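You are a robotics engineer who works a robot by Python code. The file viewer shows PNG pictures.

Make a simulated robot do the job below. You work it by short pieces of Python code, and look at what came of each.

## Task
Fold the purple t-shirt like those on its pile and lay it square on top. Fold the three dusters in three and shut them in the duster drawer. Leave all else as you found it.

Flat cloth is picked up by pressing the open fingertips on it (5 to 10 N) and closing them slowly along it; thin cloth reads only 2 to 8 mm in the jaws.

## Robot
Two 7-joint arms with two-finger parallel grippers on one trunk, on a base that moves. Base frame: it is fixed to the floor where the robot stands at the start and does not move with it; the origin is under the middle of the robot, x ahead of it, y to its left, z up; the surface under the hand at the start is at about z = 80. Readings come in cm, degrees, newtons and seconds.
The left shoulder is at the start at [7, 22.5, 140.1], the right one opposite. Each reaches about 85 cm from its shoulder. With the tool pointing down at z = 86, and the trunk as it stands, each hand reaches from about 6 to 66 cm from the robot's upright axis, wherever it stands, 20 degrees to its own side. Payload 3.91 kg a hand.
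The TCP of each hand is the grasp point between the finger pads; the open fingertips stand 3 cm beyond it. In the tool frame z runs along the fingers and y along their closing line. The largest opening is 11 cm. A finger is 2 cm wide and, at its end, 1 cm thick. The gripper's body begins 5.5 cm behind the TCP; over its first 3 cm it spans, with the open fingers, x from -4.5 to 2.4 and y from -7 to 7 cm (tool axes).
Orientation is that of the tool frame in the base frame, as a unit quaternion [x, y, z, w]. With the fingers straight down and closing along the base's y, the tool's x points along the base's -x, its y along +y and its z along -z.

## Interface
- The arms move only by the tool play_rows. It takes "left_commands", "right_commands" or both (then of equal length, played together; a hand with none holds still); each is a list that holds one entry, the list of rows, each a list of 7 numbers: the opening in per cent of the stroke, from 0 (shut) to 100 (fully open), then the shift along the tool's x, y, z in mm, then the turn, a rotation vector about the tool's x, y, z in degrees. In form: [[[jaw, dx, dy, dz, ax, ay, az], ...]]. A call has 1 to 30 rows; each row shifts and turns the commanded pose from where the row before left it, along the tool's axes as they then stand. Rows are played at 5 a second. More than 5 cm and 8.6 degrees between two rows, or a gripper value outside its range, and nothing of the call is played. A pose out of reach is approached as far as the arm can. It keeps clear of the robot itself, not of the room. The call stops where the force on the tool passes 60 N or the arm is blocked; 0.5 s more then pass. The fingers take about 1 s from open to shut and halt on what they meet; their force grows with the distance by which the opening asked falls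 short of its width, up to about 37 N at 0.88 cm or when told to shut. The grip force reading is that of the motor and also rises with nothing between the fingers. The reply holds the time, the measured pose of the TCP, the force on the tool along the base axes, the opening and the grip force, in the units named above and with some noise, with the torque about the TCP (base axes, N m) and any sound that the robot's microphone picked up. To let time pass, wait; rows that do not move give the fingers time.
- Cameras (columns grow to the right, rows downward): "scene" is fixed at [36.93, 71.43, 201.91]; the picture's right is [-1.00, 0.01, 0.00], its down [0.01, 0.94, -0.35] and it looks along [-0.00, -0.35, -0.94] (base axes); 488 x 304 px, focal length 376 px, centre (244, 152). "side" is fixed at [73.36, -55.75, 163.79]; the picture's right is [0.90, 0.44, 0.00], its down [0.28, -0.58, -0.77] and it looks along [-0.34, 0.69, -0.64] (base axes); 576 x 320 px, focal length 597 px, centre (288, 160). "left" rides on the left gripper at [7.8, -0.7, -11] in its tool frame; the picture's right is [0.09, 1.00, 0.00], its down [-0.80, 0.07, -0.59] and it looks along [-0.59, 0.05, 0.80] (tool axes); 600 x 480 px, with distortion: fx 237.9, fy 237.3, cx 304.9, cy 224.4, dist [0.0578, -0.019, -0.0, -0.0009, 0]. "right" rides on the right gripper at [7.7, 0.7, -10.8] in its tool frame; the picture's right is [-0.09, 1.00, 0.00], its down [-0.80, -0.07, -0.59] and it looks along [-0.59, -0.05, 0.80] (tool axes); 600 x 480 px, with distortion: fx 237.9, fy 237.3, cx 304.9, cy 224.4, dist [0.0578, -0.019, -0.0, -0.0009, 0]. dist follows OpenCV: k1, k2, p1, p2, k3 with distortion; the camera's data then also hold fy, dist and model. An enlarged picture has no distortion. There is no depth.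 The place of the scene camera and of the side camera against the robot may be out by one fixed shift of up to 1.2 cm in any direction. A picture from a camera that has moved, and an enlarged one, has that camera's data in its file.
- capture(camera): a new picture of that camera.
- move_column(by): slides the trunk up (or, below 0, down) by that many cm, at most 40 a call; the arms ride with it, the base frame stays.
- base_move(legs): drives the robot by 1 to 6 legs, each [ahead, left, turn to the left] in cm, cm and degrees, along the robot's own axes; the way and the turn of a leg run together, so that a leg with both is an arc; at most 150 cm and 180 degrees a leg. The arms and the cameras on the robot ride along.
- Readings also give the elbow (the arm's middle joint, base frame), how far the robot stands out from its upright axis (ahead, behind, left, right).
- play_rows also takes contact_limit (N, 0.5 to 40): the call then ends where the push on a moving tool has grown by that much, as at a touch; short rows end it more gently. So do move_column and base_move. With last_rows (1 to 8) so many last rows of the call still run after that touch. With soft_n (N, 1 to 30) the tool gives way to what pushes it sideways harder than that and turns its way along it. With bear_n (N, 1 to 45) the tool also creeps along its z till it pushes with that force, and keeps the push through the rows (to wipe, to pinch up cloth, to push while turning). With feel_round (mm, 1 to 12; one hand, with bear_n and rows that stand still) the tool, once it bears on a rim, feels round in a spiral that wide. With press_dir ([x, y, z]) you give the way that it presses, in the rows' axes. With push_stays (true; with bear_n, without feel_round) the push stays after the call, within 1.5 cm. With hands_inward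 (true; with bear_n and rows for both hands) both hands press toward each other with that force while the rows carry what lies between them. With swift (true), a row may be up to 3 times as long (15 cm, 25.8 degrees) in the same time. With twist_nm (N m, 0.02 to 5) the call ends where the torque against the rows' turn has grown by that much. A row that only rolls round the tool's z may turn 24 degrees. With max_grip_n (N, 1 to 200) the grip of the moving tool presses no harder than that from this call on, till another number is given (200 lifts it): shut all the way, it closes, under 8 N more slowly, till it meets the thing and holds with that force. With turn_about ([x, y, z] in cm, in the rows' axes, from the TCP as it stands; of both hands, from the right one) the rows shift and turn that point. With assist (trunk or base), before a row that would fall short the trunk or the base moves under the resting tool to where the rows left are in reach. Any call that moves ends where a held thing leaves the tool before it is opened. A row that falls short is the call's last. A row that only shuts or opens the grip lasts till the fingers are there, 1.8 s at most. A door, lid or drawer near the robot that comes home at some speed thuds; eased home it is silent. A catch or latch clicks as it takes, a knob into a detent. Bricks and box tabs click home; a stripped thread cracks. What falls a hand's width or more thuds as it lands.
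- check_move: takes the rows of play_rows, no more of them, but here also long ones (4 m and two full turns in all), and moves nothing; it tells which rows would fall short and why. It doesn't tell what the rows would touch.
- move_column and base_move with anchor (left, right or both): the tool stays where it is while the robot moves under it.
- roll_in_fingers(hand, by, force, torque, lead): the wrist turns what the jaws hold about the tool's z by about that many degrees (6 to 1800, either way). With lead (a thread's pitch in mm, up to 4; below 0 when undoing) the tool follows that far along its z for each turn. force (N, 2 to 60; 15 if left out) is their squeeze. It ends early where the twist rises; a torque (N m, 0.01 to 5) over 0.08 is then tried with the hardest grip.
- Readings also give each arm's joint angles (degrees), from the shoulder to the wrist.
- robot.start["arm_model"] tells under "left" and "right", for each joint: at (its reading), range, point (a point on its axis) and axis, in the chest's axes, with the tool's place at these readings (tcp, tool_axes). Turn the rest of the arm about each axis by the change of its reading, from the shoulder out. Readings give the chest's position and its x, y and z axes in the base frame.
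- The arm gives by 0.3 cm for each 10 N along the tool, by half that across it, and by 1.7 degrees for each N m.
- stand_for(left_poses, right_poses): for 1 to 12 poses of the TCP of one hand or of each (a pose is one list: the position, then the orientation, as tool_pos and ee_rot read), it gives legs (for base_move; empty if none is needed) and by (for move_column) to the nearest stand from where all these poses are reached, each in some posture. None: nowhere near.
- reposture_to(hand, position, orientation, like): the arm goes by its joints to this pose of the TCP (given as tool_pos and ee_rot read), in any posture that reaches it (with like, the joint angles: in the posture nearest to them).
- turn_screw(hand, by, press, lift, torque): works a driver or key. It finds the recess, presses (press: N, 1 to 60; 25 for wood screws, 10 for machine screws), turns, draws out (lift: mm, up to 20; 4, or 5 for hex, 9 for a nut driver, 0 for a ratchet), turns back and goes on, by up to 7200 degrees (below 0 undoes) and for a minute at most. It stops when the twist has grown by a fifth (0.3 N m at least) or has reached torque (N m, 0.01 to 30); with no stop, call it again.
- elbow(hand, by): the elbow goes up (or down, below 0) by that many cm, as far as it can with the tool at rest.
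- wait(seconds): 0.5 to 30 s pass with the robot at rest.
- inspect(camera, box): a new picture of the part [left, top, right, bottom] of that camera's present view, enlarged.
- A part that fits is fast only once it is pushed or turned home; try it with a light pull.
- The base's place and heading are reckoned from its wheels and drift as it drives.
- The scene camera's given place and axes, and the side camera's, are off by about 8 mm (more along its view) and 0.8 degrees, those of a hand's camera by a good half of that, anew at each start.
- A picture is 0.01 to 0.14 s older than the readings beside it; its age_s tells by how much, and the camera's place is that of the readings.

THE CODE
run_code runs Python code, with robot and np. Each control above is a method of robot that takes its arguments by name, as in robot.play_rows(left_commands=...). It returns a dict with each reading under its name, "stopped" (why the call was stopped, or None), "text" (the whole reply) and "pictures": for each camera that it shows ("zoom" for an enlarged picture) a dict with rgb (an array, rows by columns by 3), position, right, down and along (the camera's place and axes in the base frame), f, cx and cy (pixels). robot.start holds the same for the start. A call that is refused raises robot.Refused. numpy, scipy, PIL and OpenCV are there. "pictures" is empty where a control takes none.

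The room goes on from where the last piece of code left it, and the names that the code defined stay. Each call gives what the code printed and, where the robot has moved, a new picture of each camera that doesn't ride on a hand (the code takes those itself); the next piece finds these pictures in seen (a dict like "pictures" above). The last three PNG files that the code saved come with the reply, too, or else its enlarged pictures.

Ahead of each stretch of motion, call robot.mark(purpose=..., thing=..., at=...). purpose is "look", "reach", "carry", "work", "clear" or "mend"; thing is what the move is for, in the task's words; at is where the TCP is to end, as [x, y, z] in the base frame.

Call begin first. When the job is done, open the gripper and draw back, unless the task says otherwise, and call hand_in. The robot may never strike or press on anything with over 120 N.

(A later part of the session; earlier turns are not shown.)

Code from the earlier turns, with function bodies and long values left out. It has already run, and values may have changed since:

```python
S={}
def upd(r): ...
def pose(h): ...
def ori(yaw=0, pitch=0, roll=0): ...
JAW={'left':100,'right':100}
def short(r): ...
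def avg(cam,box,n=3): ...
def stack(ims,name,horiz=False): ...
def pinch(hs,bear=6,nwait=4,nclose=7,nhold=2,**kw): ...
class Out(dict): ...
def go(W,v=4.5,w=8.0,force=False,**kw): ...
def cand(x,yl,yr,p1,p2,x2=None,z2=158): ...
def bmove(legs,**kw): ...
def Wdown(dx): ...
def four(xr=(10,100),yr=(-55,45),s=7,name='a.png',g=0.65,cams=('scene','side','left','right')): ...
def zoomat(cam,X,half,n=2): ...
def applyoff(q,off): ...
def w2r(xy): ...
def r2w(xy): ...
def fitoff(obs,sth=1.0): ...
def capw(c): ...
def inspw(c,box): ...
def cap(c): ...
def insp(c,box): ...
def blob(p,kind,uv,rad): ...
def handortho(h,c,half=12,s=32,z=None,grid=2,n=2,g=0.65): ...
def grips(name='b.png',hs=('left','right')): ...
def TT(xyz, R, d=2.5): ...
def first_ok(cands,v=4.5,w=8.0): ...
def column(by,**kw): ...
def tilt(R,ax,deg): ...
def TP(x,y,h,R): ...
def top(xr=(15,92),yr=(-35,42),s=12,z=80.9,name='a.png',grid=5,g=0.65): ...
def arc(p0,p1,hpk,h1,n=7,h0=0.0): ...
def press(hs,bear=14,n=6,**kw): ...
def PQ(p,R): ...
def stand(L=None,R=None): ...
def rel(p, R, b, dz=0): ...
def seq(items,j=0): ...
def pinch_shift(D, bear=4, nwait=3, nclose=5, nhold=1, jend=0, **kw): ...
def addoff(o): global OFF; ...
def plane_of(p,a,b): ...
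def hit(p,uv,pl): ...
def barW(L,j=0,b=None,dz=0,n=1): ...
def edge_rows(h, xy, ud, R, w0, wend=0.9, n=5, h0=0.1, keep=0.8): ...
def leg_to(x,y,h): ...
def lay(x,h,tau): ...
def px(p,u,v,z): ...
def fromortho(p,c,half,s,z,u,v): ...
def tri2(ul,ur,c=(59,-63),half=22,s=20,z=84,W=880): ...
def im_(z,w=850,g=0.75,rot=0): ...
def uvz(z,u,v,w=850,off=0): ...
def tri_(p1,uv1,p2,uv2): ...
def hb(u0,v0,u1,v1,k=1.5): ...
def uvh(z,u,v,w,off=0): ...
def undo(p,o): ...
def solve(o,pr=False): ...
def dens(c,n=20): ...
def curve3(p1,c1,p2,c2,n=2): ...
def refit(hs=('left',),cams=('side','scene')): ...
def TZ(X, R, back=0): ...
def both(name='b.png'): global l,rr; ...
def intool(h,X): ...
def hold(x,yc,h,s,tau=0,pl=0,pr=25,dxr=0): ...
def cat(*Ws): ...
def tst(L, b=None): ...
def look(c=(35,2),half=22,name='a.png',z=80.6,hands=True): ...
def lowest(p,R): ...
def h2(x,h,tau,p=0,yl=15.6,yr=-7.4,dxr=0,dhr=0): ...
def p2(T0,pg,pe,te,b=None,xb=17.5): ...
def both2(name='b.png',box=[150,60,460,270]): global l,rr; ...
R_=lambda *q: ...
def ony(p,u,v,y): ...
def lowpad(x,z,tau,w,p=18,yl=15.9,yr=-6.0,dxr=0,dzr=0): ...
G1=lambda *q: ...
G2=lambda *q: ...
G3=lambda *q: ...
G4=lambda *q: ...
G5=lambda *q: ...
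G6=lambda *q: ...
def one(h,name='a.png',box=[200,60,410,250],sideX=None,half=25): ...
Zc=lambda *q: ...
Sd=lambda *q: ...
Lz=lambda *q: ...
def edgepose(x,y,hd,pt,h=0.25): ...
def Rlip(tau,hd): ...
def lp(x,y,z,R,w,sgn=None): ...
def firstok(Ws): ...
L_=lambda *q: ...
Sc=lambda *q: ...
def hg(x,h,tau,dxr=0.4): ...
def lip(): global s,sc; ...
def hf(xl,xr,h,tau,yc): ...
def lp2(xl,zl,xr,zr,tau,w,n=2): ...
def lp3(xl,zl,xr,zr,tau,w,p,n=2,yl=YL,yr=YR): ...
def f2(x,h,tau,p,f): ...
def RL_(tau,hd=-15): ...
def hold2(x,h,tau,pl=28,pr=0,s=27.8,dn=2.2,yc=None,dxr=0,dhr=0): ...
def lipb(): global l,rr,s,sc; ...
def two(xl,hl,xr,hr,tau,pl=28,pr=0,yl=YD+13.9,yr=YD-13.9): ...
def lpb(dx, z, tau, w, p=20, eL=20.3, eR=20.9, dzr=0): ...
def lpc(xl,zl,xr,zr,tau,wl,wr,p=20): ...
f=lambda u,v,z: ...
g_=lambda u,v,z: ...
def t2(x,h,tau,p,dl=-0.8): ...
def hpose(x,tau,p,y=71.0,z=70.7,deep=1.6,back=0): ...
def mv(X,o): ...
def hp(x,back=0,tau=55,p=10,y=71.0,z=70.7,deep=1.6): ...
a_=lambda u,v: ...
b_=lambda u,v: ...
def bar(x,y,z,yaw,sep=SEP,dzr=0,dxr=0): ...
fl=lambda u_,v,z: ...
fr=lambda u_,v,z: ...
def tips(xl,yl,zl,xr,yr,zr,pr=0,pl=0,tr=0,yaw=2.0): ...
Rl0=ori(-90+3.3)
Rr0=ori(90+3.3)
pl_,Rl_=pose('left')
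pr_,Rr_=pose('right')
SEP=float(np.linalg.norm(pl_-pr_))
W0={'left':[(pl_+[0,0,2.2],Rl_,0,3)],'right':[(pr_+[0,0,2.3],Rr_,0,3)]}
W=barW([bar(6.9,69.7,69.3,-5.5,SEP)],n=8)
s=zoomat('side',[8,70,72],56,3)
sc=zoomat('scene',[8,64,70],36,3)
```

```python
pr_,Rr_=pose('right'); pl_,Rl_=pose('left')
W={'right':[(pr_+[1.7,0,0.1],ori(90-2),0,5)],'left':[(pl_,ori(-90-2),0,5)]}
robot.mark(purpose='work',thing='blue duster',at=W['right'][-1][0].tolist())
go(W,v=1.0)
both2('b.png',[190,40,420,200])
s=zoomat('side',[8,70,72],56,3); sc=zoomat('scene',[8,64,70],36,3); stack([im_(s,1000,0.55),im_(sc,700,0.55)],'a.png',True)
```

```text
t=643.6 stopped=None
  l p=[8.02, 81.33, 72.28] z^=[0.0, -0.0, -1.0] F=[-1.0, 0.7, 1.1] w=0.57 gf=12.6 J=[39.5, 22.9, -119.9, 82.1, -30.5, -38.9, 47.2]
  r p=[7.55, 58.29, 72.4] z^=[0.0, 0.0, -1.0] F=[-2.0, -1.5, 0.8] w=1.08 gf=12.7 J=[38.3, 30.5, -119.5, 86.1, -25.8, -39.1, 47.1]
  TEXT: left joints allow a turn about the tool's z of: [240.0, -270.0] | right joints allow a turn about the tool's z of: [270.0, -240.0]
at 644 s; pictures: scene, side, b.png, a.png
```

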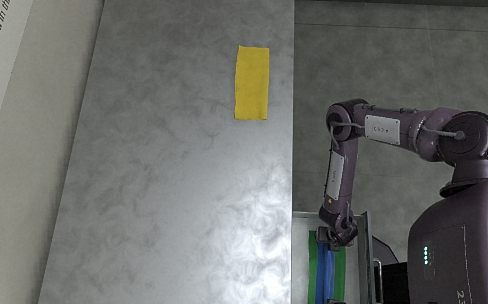

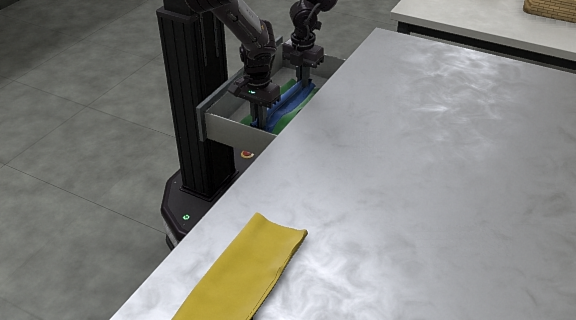

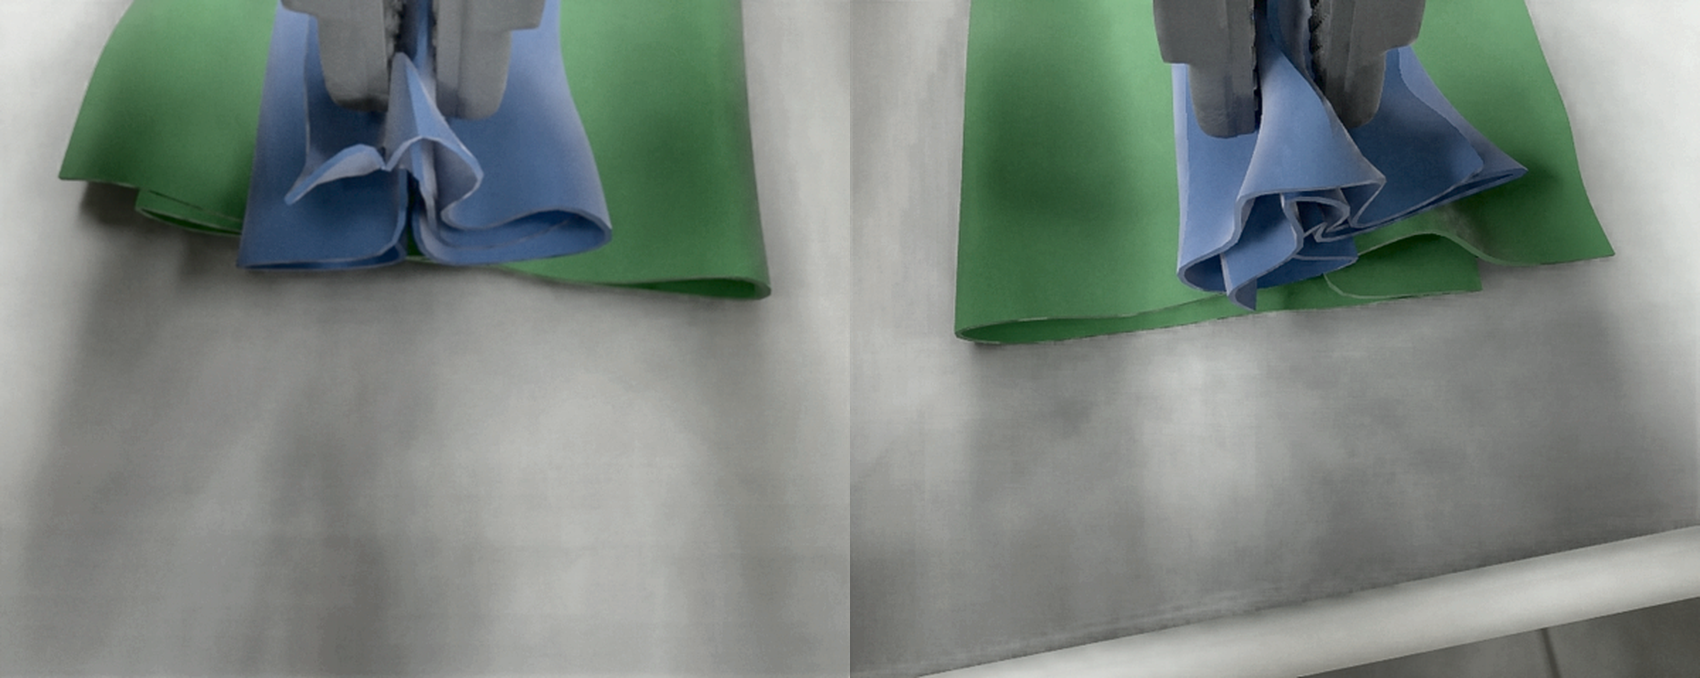

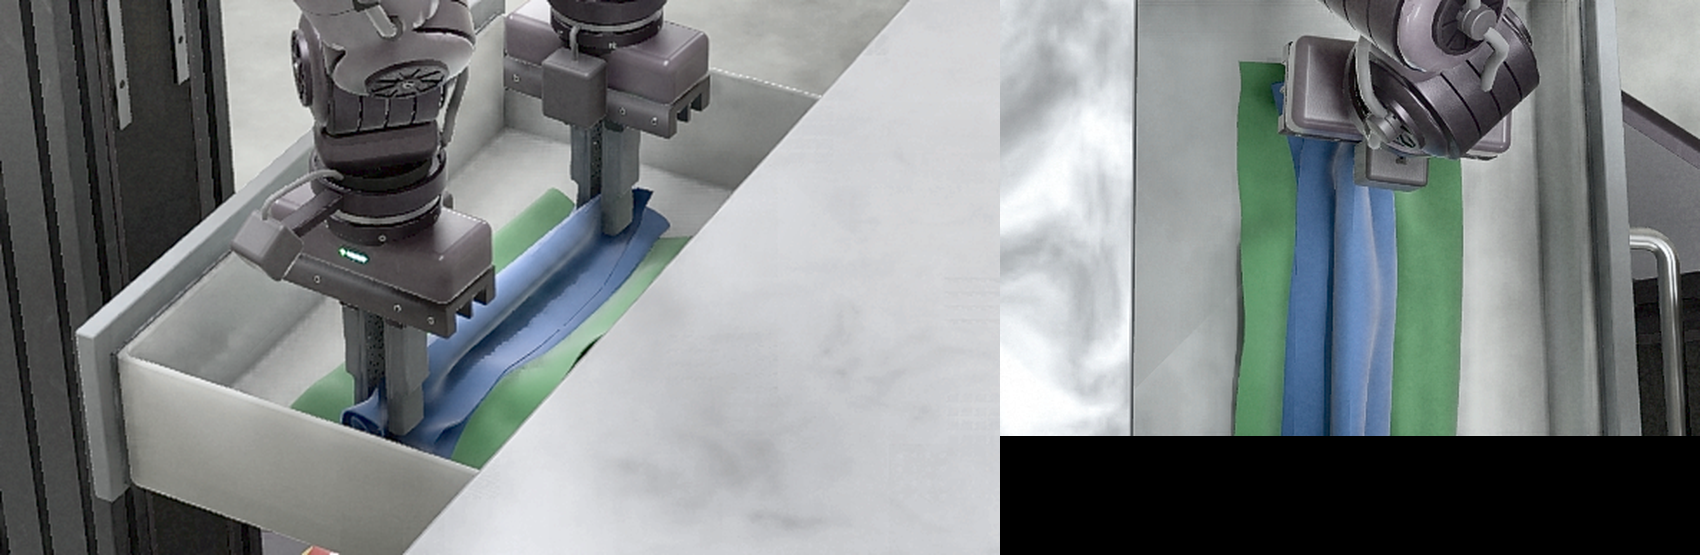

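```python
def tp2(xl,yl,zl,xr,yr,zr,tl=0,tr=0,yaw=2.0):
    Rl=tilt(ori(-90+yaw),[0,-1,0],tl); Rr_=tilt(ori(90+yaw),[0,-1,0],tr)
    return (TZ([xl,yl,zl],Rl),Rl),(TZ([xr,yr,zr],Rr_),Rr_)
W=barW([tp2(14.0,81.6,69.2,15.3,58.6,69.3,9,9,2.5)])
robot.mark(purpose='work',thing='green duster',at=W['right'][-1][0].tolist())
r=go(W,v=0.8,contact_limit=10)
both2('b.png',[150,0,460,250])
s=zoomat('side',[8,70,72],56,3); sc=zoomat('scene',[8,64,70],36,3); stack([im_(s,1000,0.55),im_(sc,700,0.55)],'a.png',True)
```

```text
t=646.9 stopped=None
  l p=[13.52, 81.53, 72.15] z^=[0.16, 0.0, -0.99] F=[-1.1, 1.2, 2.5] w=0.59 gf=12.4 J=[41.5, 22.6, -120.9, 80.1, -23.4, -42.3, 47.2]
  r p=[14.79, 58.6, 72.18] z^=[0.15, -0.0, -0.99] F=[-2.7, -1.7, 0.4] w=1.06 gf=12.5 J=[42.6, 28.0, -121.5, 82.0, -20.8, -40.1, 40.8]
  TEXT: left joints allow a turn about the tool's z of: [240.0, -260.0] | right joints allow a turn about the tool's z of: [270.0, -240.0]
at 647 s; pictures: scene, side, b.png, a.png
```

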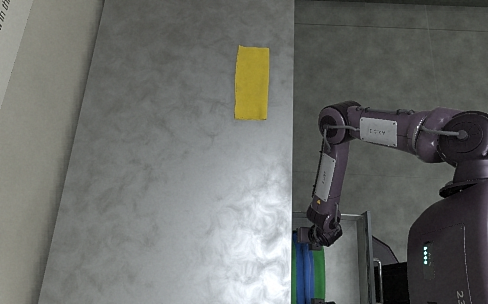

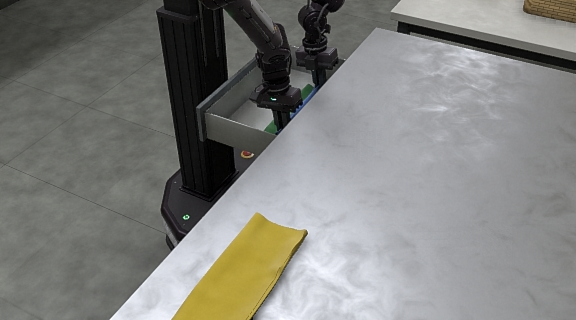

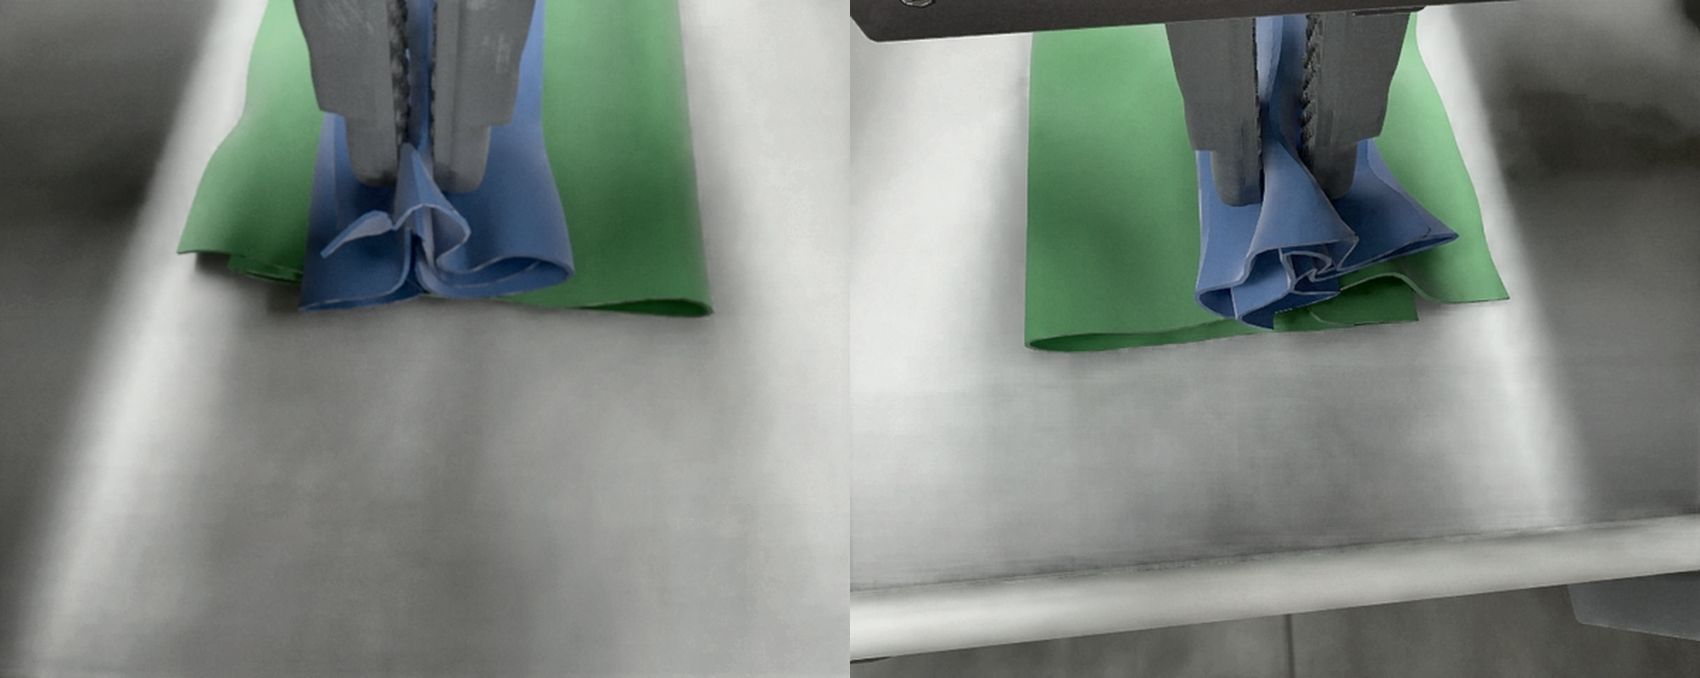

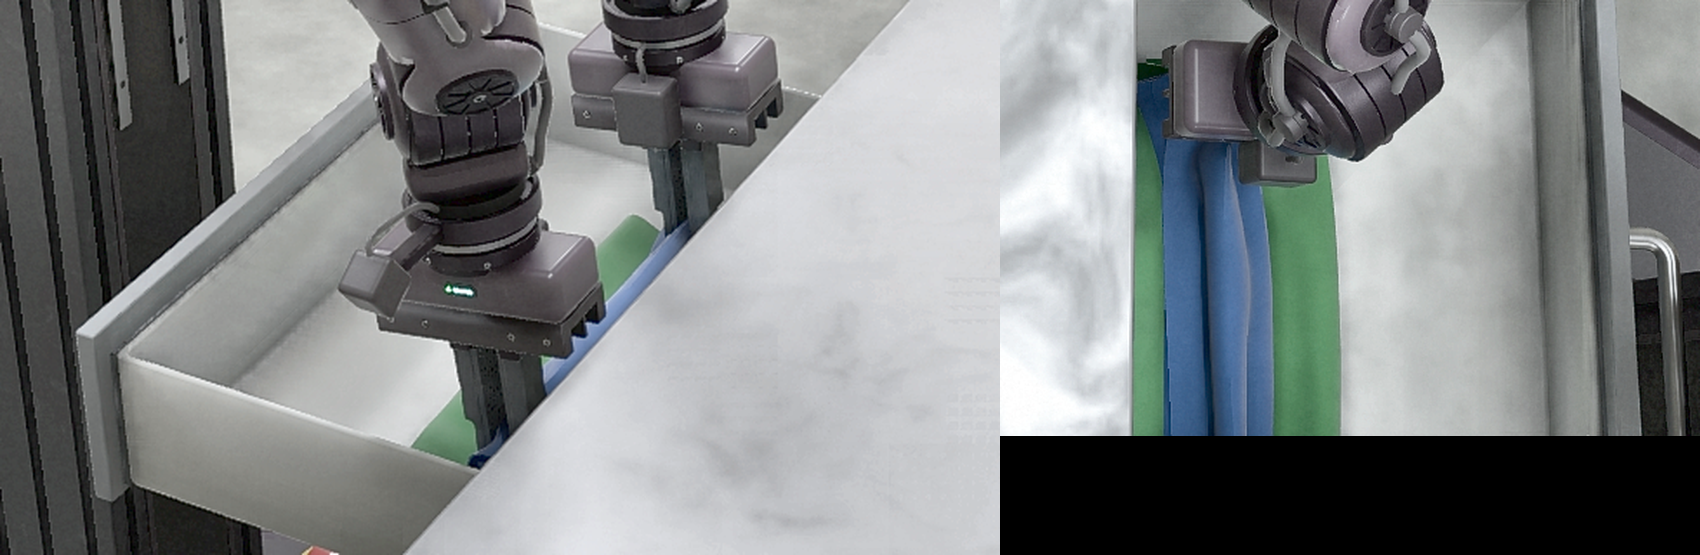

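```python
W=barW([tp2(13.3,81.6,73.2,14.6,58.6,73.2,5,5,2.5),tp2(8,81.9,74,9.2,58.9,74,0,0,2.5),tp2(2.3,82.0,72.2,3.3,59.0,72.2,0,-6,2.5)])
robot.mark(purpose='carry',thing='blue duster',at=W['right'][-1][0].tolist())
r=go(W,v=2.0)
both2('b.png',[170,20,440,220])
s=zoomat('side',[8,70,72],56,3); sc=zoomat('scene',[8,64,70],36,3); stack([im_(s,1000,0.55),im_(sc,700,0.55)],'a.png',True)
```

```text
t=649.3 stopped=None
  l p=[2.33, 81.99, 75.22] z^=[-0.0, -0.0, -1.0] F=[-0.5, 0.1, 1.5] w=0.57 gf=12.2 J=[37.9, 27.9, -122.2, 93.4, -28.2, -47.2, 52.5]
  r p=[3.63, 58.96, 75.17] z^=[-0.1, 0.0, -0.99] F=[0.4, -1.9, -0.8] w=1.01 gf=13.9 J=[39.7, 31.5, -120.0, 92.8, -33.7, -38.8, 49.6]
  TEXT: left joints allow a turn about the tool's z of: [250.0, -270.0] | right joints allow a turn about the tool's z of: [270.0, -240.0]
at 650 s; pictures: scene, side, b.png, a.png
```

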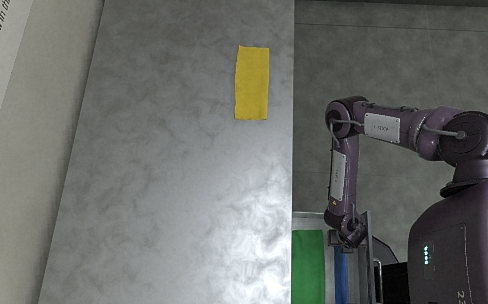

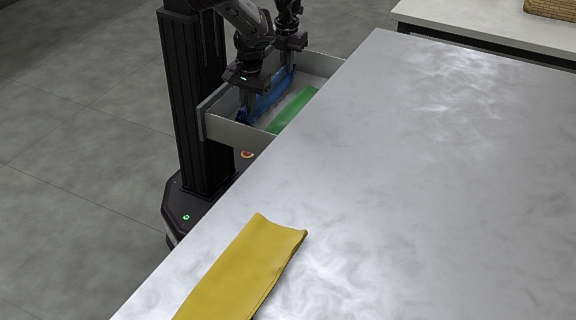

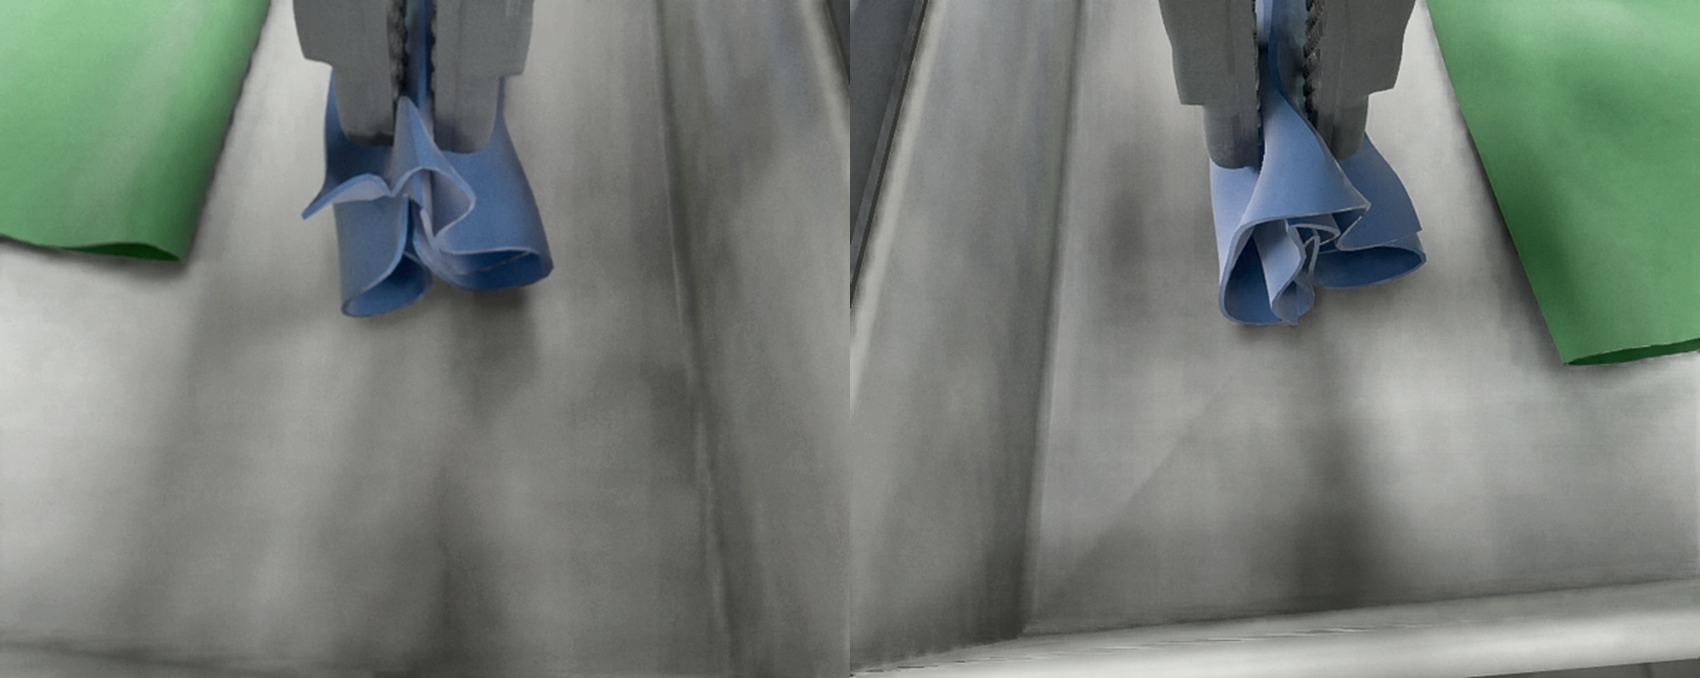

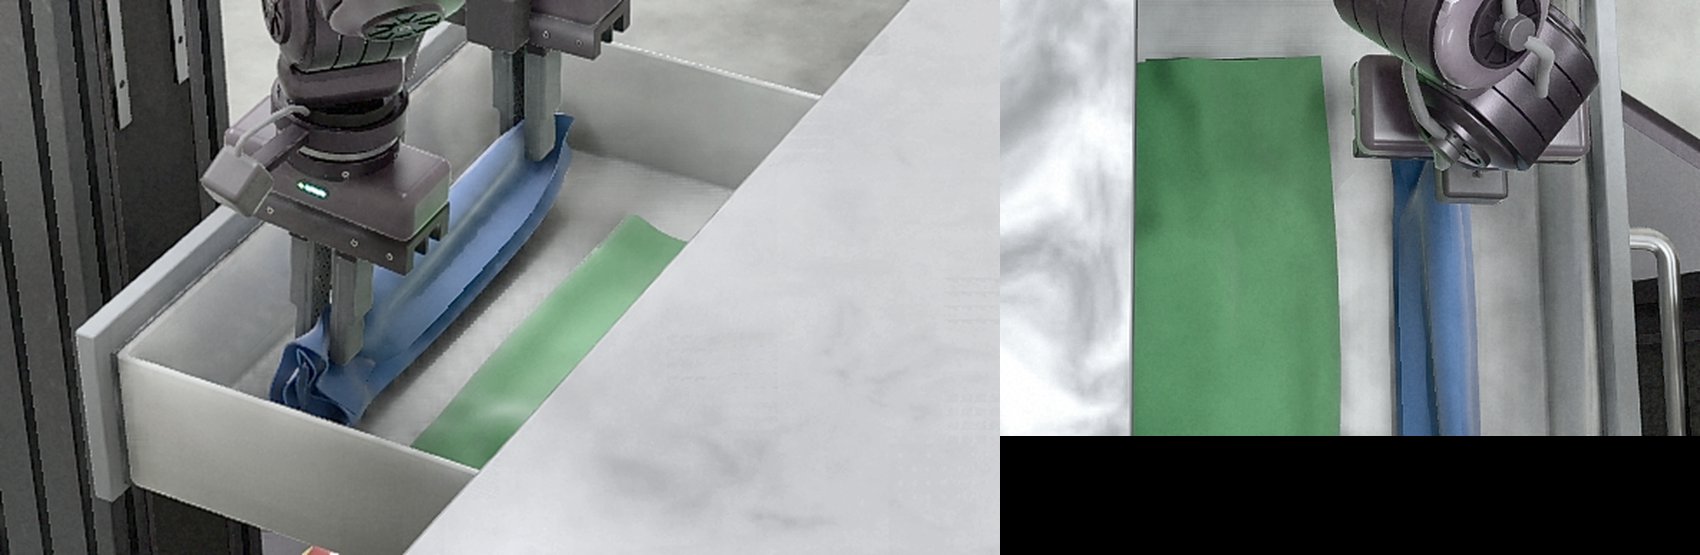

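```python
W=barW([tp2(2.6,82.0,71.6,1.2,59.0,71.6,8,-28,2.5),tp2(2.5,82.0,70.0,1.9,59.0,70.0,8,-28,2.5),tp2(2.3,82.0,69.0,2.9,59.0,69.1,4,-18,2.5),tp2(2.3,82.0,68.5,3.3,59.0,68.5,0,-4,2.5)],n=3)
robot.mark(purpose='carry',thing='blue duster',at=W['right'][-1][0].tolist())
r=go(W,v=1.0,w=6,contact_limit=10)
both2('b.png',[170,20,440,220])
s=zoomat('side',[8,70,72],56,3); sc=zoomat('scene',[8,64,70],36,3); stack([im_(s,1000,0.55),im_(sc,700,0.55)],'a.png',True)
```

```text
t=652.9 stopped=None
  l p=[2.25, 82.0, 71.57] z^=[0.0, 0.0, -1.0] F=[0.3, -0.4, 4.0] w=0.57 gf=12.4 J=[33.0, 25.4, -120.4, 84.5, -23.5, -44.5, 46.9]
  r p=[3.53, 59.0, 71.65] z^=[-0.07, -0.01, -1.0] F=[-1.8, -0.3, 3.4] w=0.51 gf=13.3 J=[36.1, 27.8, -120.8, 84.6, -28.3, -38.1, 46.2]
  TEXT: left joints allow a turn about the tool's z of: [250.0, -260.0] | right joints allow a turn about the tool's z of: [270.0, -240.0]
at 653 s; pictures: scene, side, b.png, a.png
```

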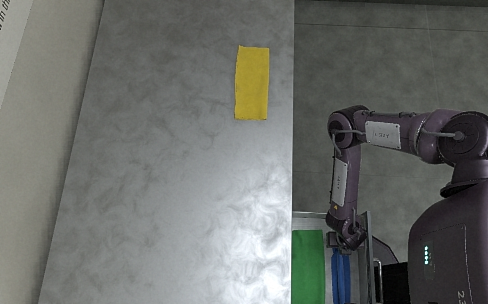

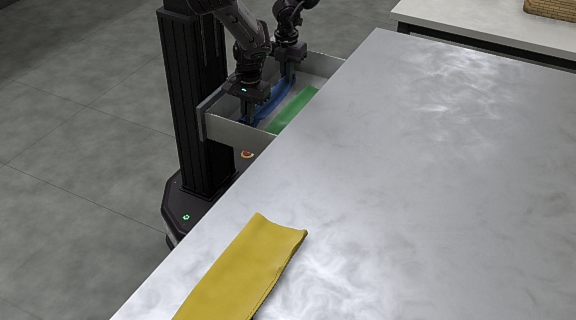

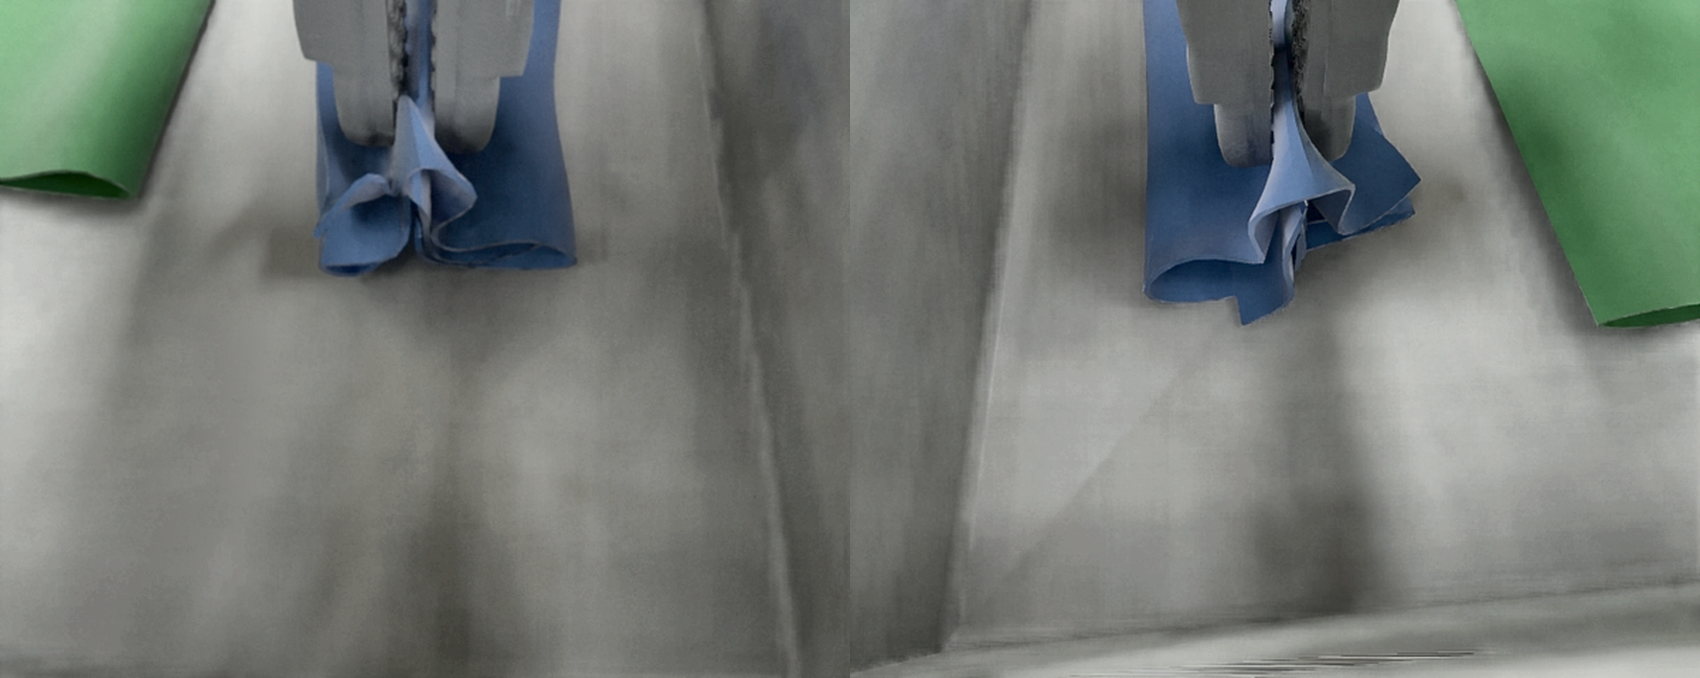

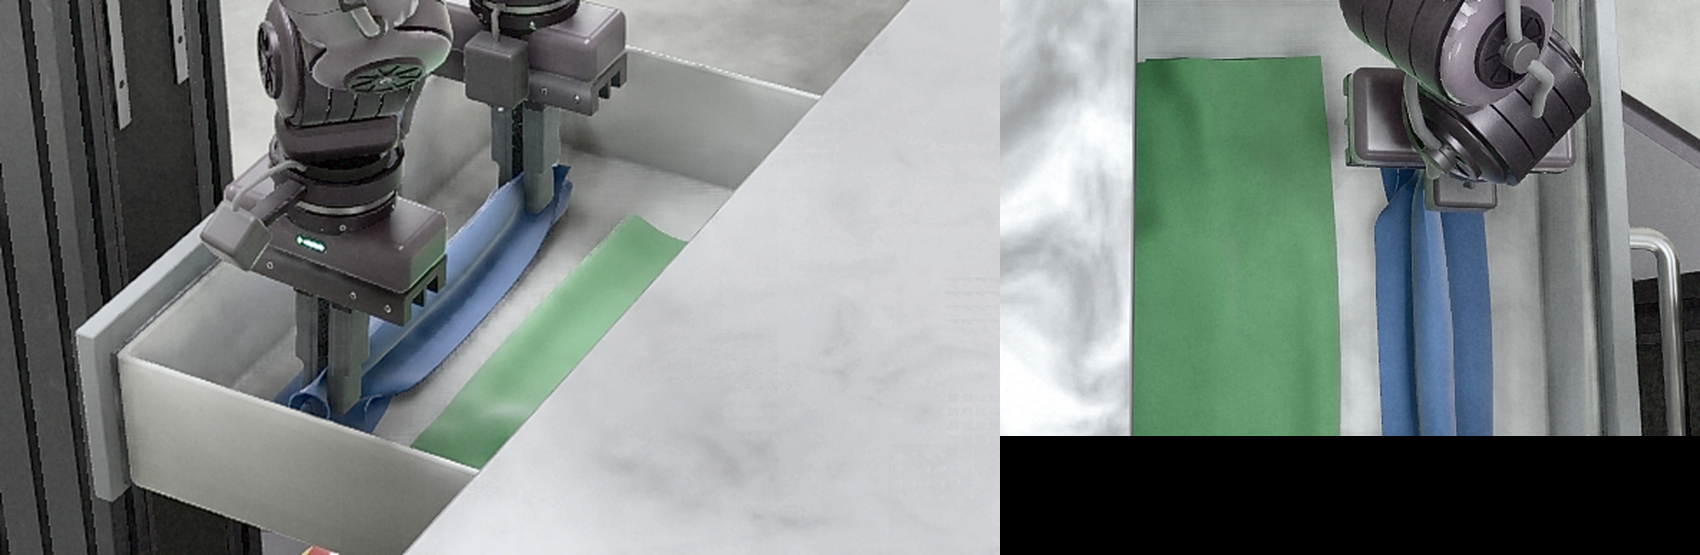

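```python
robot.mark(purpose='work',thing='blue duster',at=S['right_tool_pos'])
js=(12,18,24,30,36,42,48,54,60,66,66,66)
rl=[[float(j),0,0,0,0,0,0] for j in js]
d=(pose('right')[1].inv()*ori(92.5)).as_rotvec(degrees=True)/4
rr_=[[float(j),0,0,0]+([float(x) for x in d] if i<4 else [0,0,0]) for i,j in enumerate(js)]
r=upd(robot.play_rows(left_commands=[rl],right_commands=[rr_],bear_n=5)); JAW['left']=JAW['right']=66; print(short(r))
both2('b.png',[140,20,470,240])
s=zoomat('side',[8,70,72],56,3); sc=zoomat('scene',[8,64,70],36,3); stack([im_(s,1000,0.55),im_(sc,700,0.55)],'a.png',True)
```

```text
t=656.9 stopped=None
  l p=[2.28, 82.06, 70.59] z^=[-0.0, 0.0, -1.0] F=[-0.6, -0.2, 1.8] w=7.26 gf=0.0 J=[32.2, 24.4, -120.3, 81.8, -23.0, -43.1, 46.2]
  r p=[3.52, 58.93, 70.55] z^=[0.0, 0.0, -1.0] F=[-1.4, -1.3, 2.0] w=7.24 gf=0.1 J=[35.0, 27.1, -123.7, 83.2, -20.5, -40.6, 43.2]
at 657 s; pictures: scene, side, b.png, a.png
```

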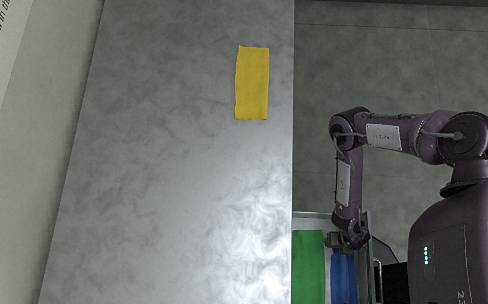

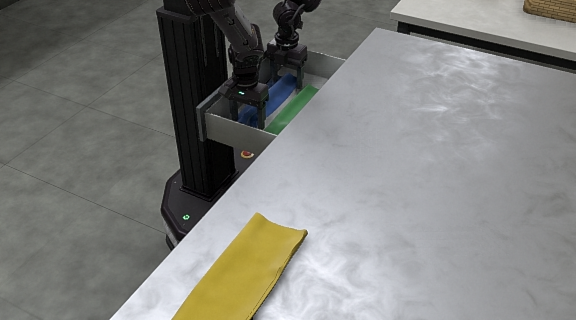

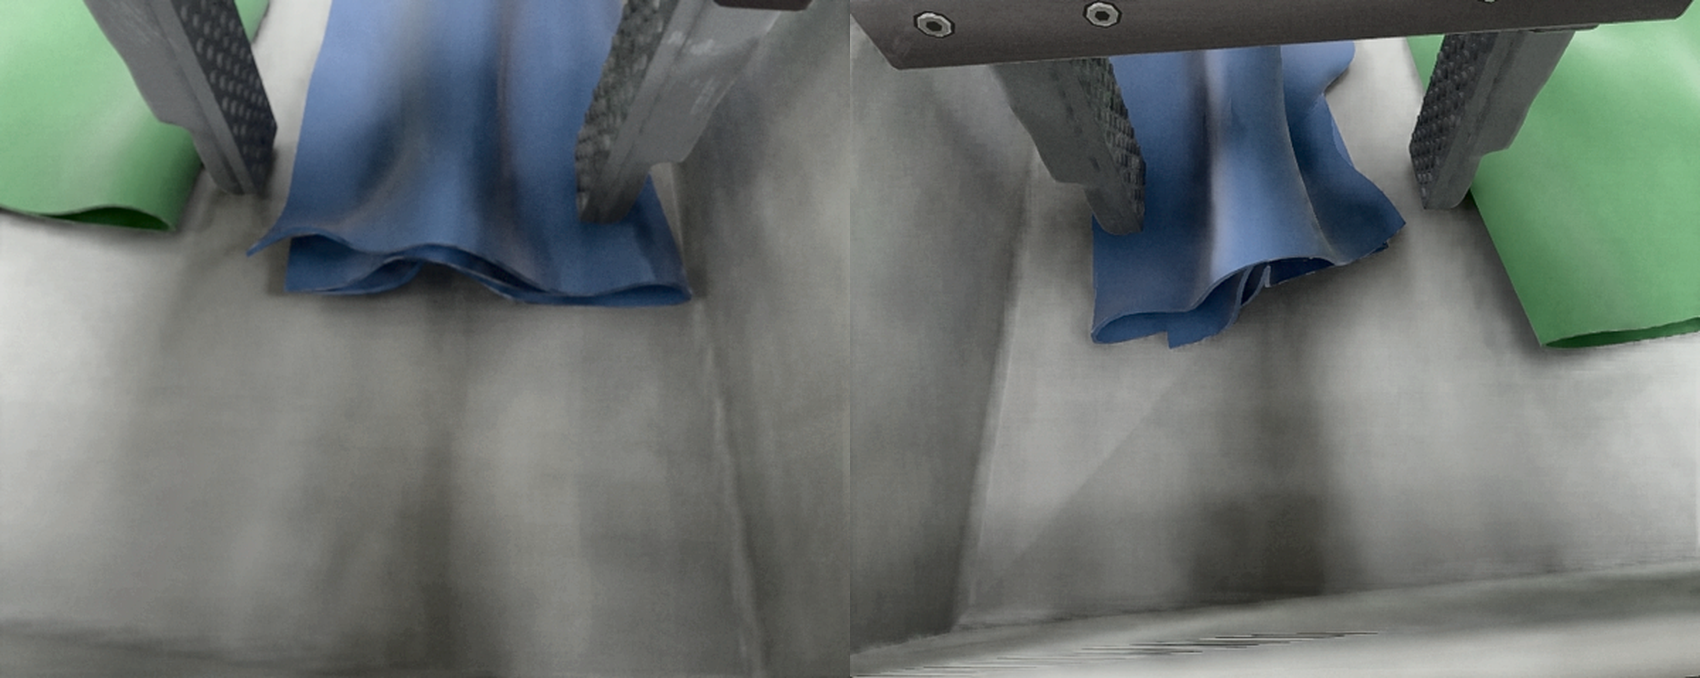

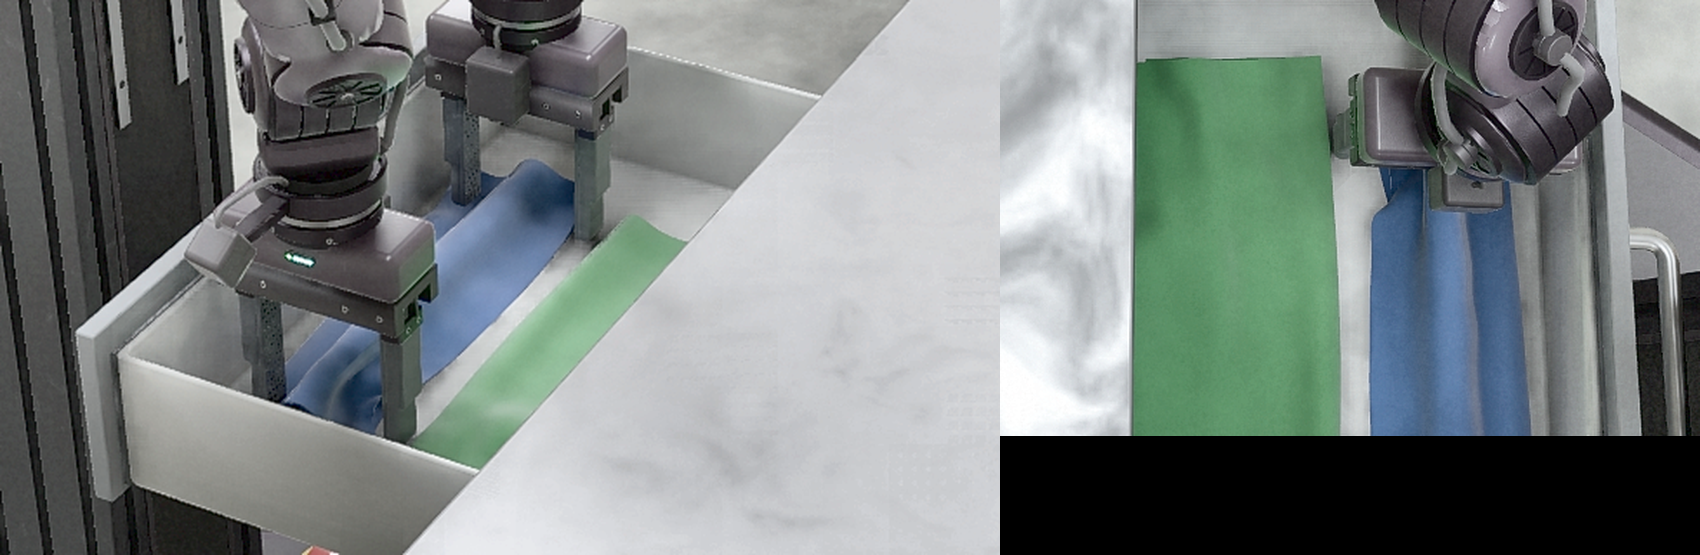

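```python
a=handortho('left',(3,81),half=8,s=52,z=67.7,g=0.5); b=handortho('right',(3,60),half=8,s=52,z=67.7,g=0.5); stack([a,b],'b.png',True)
rz=avg('right',[250,100,380,170],4); lz=avg('left',[200,95,370,165],4); stack([im_(lz,850,0.45,180),im_(rz,850,0.45,180)],'a.png',True)
I=top((-8,22),(52,78),s=30,z=67.7,name='c.png',grid=2,g=0.5)
```

```text
at 657 s; pictures: b.png, a.png, c.png
```

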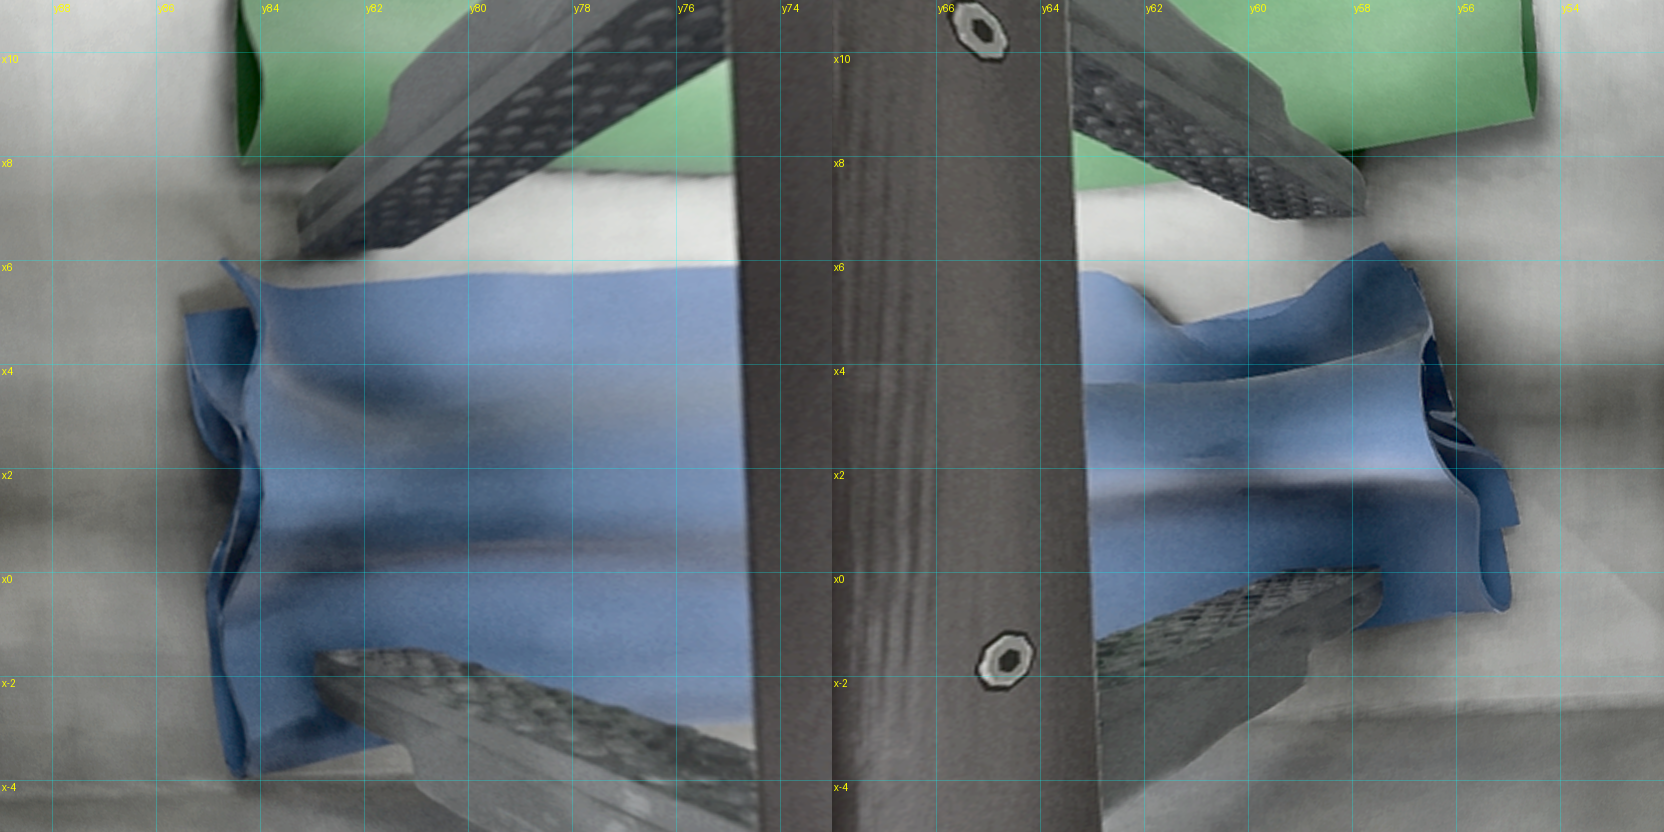

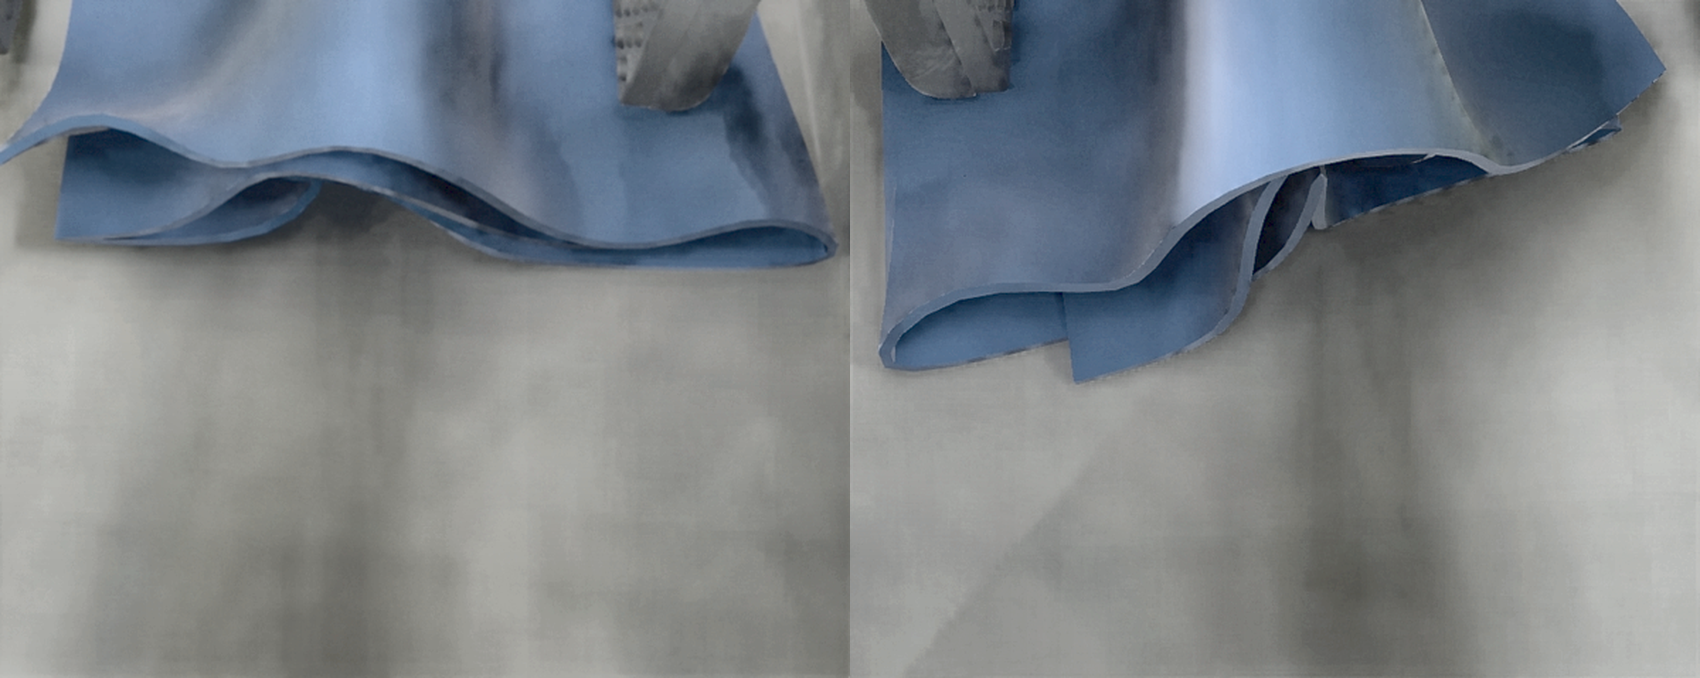

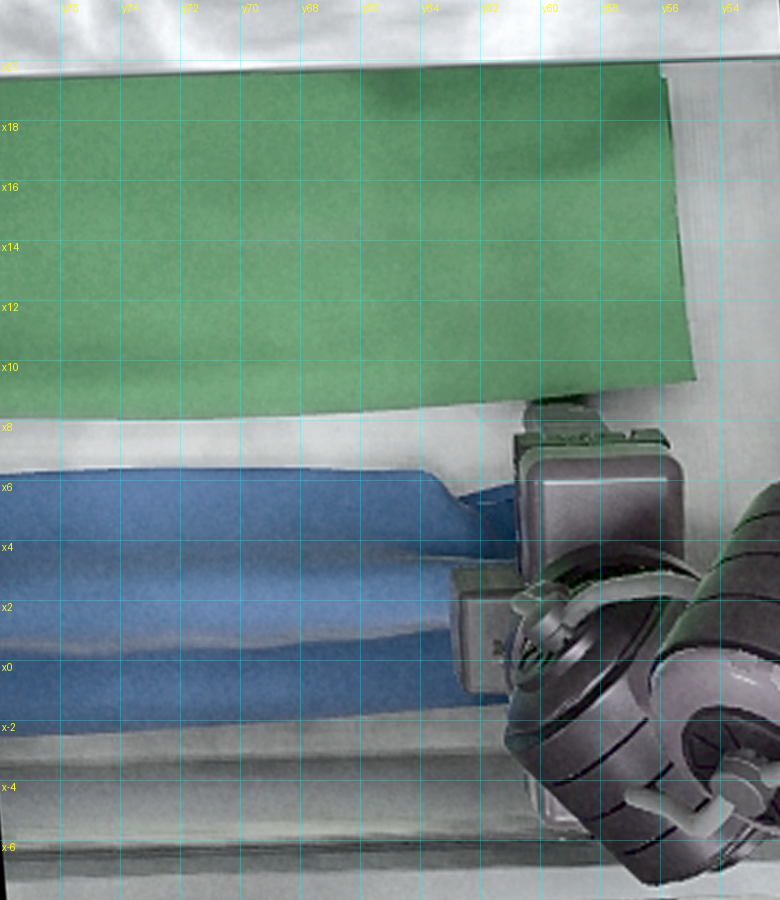

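```python
R_l=ori(-90+2.5); R_r=ori(90+5); pl_,_=pose('left'); pr_,_=pose('right')
jl,jr=4.8/11*100,3.5/11*100
W={'left':[(pl_+[0,0,2.6],R_l,66,2),(TZ([1.5,82.0,70.6],R_l),R_l,jl,4),(TZ([1.5,82.0,67.7],R_l),R_l,jl,4)],
   'right':[(pr_+[0,0,3.4],R_r,66,2),(TZ([2.5,58.1,71.2],R_r),R_r,jr,4),(TZ([2.5,58.1,67.7],R_r),R_r,jr,4)]}
robot.mark(purpose='mend',thing='blue duster',at=W['right'][-1][0].tolist())
go({h:W[h][:2]+[(None,None,None,2)] for h in W},v=2)
print(S['left_grip_width'],S['right_grip_width'])
r=go({h:W[h][2:] for h in W},v=1.0,contact_limit=10)
r=press(['left','right'],bear=7,n=4)
both2('b.png',[140,20,470,240])
```

```text
t=659.6 stopped=None
  l p=[1.45, 81.91, 73.59] z^=[0.0, -0.0, -1.0] F=[-0.2, 0.5, 0.1] w=4.86 gf=0.0 J=[33.3, 28.0, -119.7, 90.0, -24.4, -47.7, 47.1]
  r p=[2.52, 58.19, 74.24] z^=[-0.0, 0.0, -1.0] F=[-1.8, -1.6, -0.5] w=3.5 gf=0.1 J=[37.8, 32.4, -124.3, 93.6, -22.0, -45.1, 42.0]
  TEXT: left joints allow a turn about the tool's z of: [250.0, -270.0] | right joints allow a turn about the tool's z of: [280.0, -240.0]
4.86 3.5
t=662.0 stopped=None
  l p=[1.51, 82.01, 70.67] z^=[0.0, -0.0, -1.0] F=[-0.3, -0.2, 2.1] w=4.47 gf=0.0 J=[31.3, 24.9, -120.4, 82.4, -21.4, -43.8, 44.7]
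  r p=[2.52, 58.12, 70.69] z^=[-0.0, 0.0, -1.0] F=[-0.9, -1.6, 0.9] w=3.5 gf=0.0 J=[35.3, 27.9, -125.9, 84.5, -18.7, -40.8, 40.7]
  TEXT: left joints allow a turn about the tool's z of: [240.0, -260.0] | right joints allow a turn about the tool's z of: [270.0, -230.0]
t=663.0 stopped=None
  l p=[1.51, 82.02, 70.42] z^=[-0.0, -0.0, -1.0] F=[0.1, 0.7, 6.3] w=4.75 gf=0.1 J=[31.1, 24.6, -120.4, 81.6, -21.4, -43.4, 44.5]
  r p=[2.48, 58.11, 70.4] z^=[-0.0, 0.0, -1.0] F=[-2.0, -1.3, 5.3] w=3.5 gf=0.3 J=[35.0, 27.6, -125.9, 83.6, -18.5, -40.4, 40.5]
at 663 s; pictures: scene, side, b.png
```

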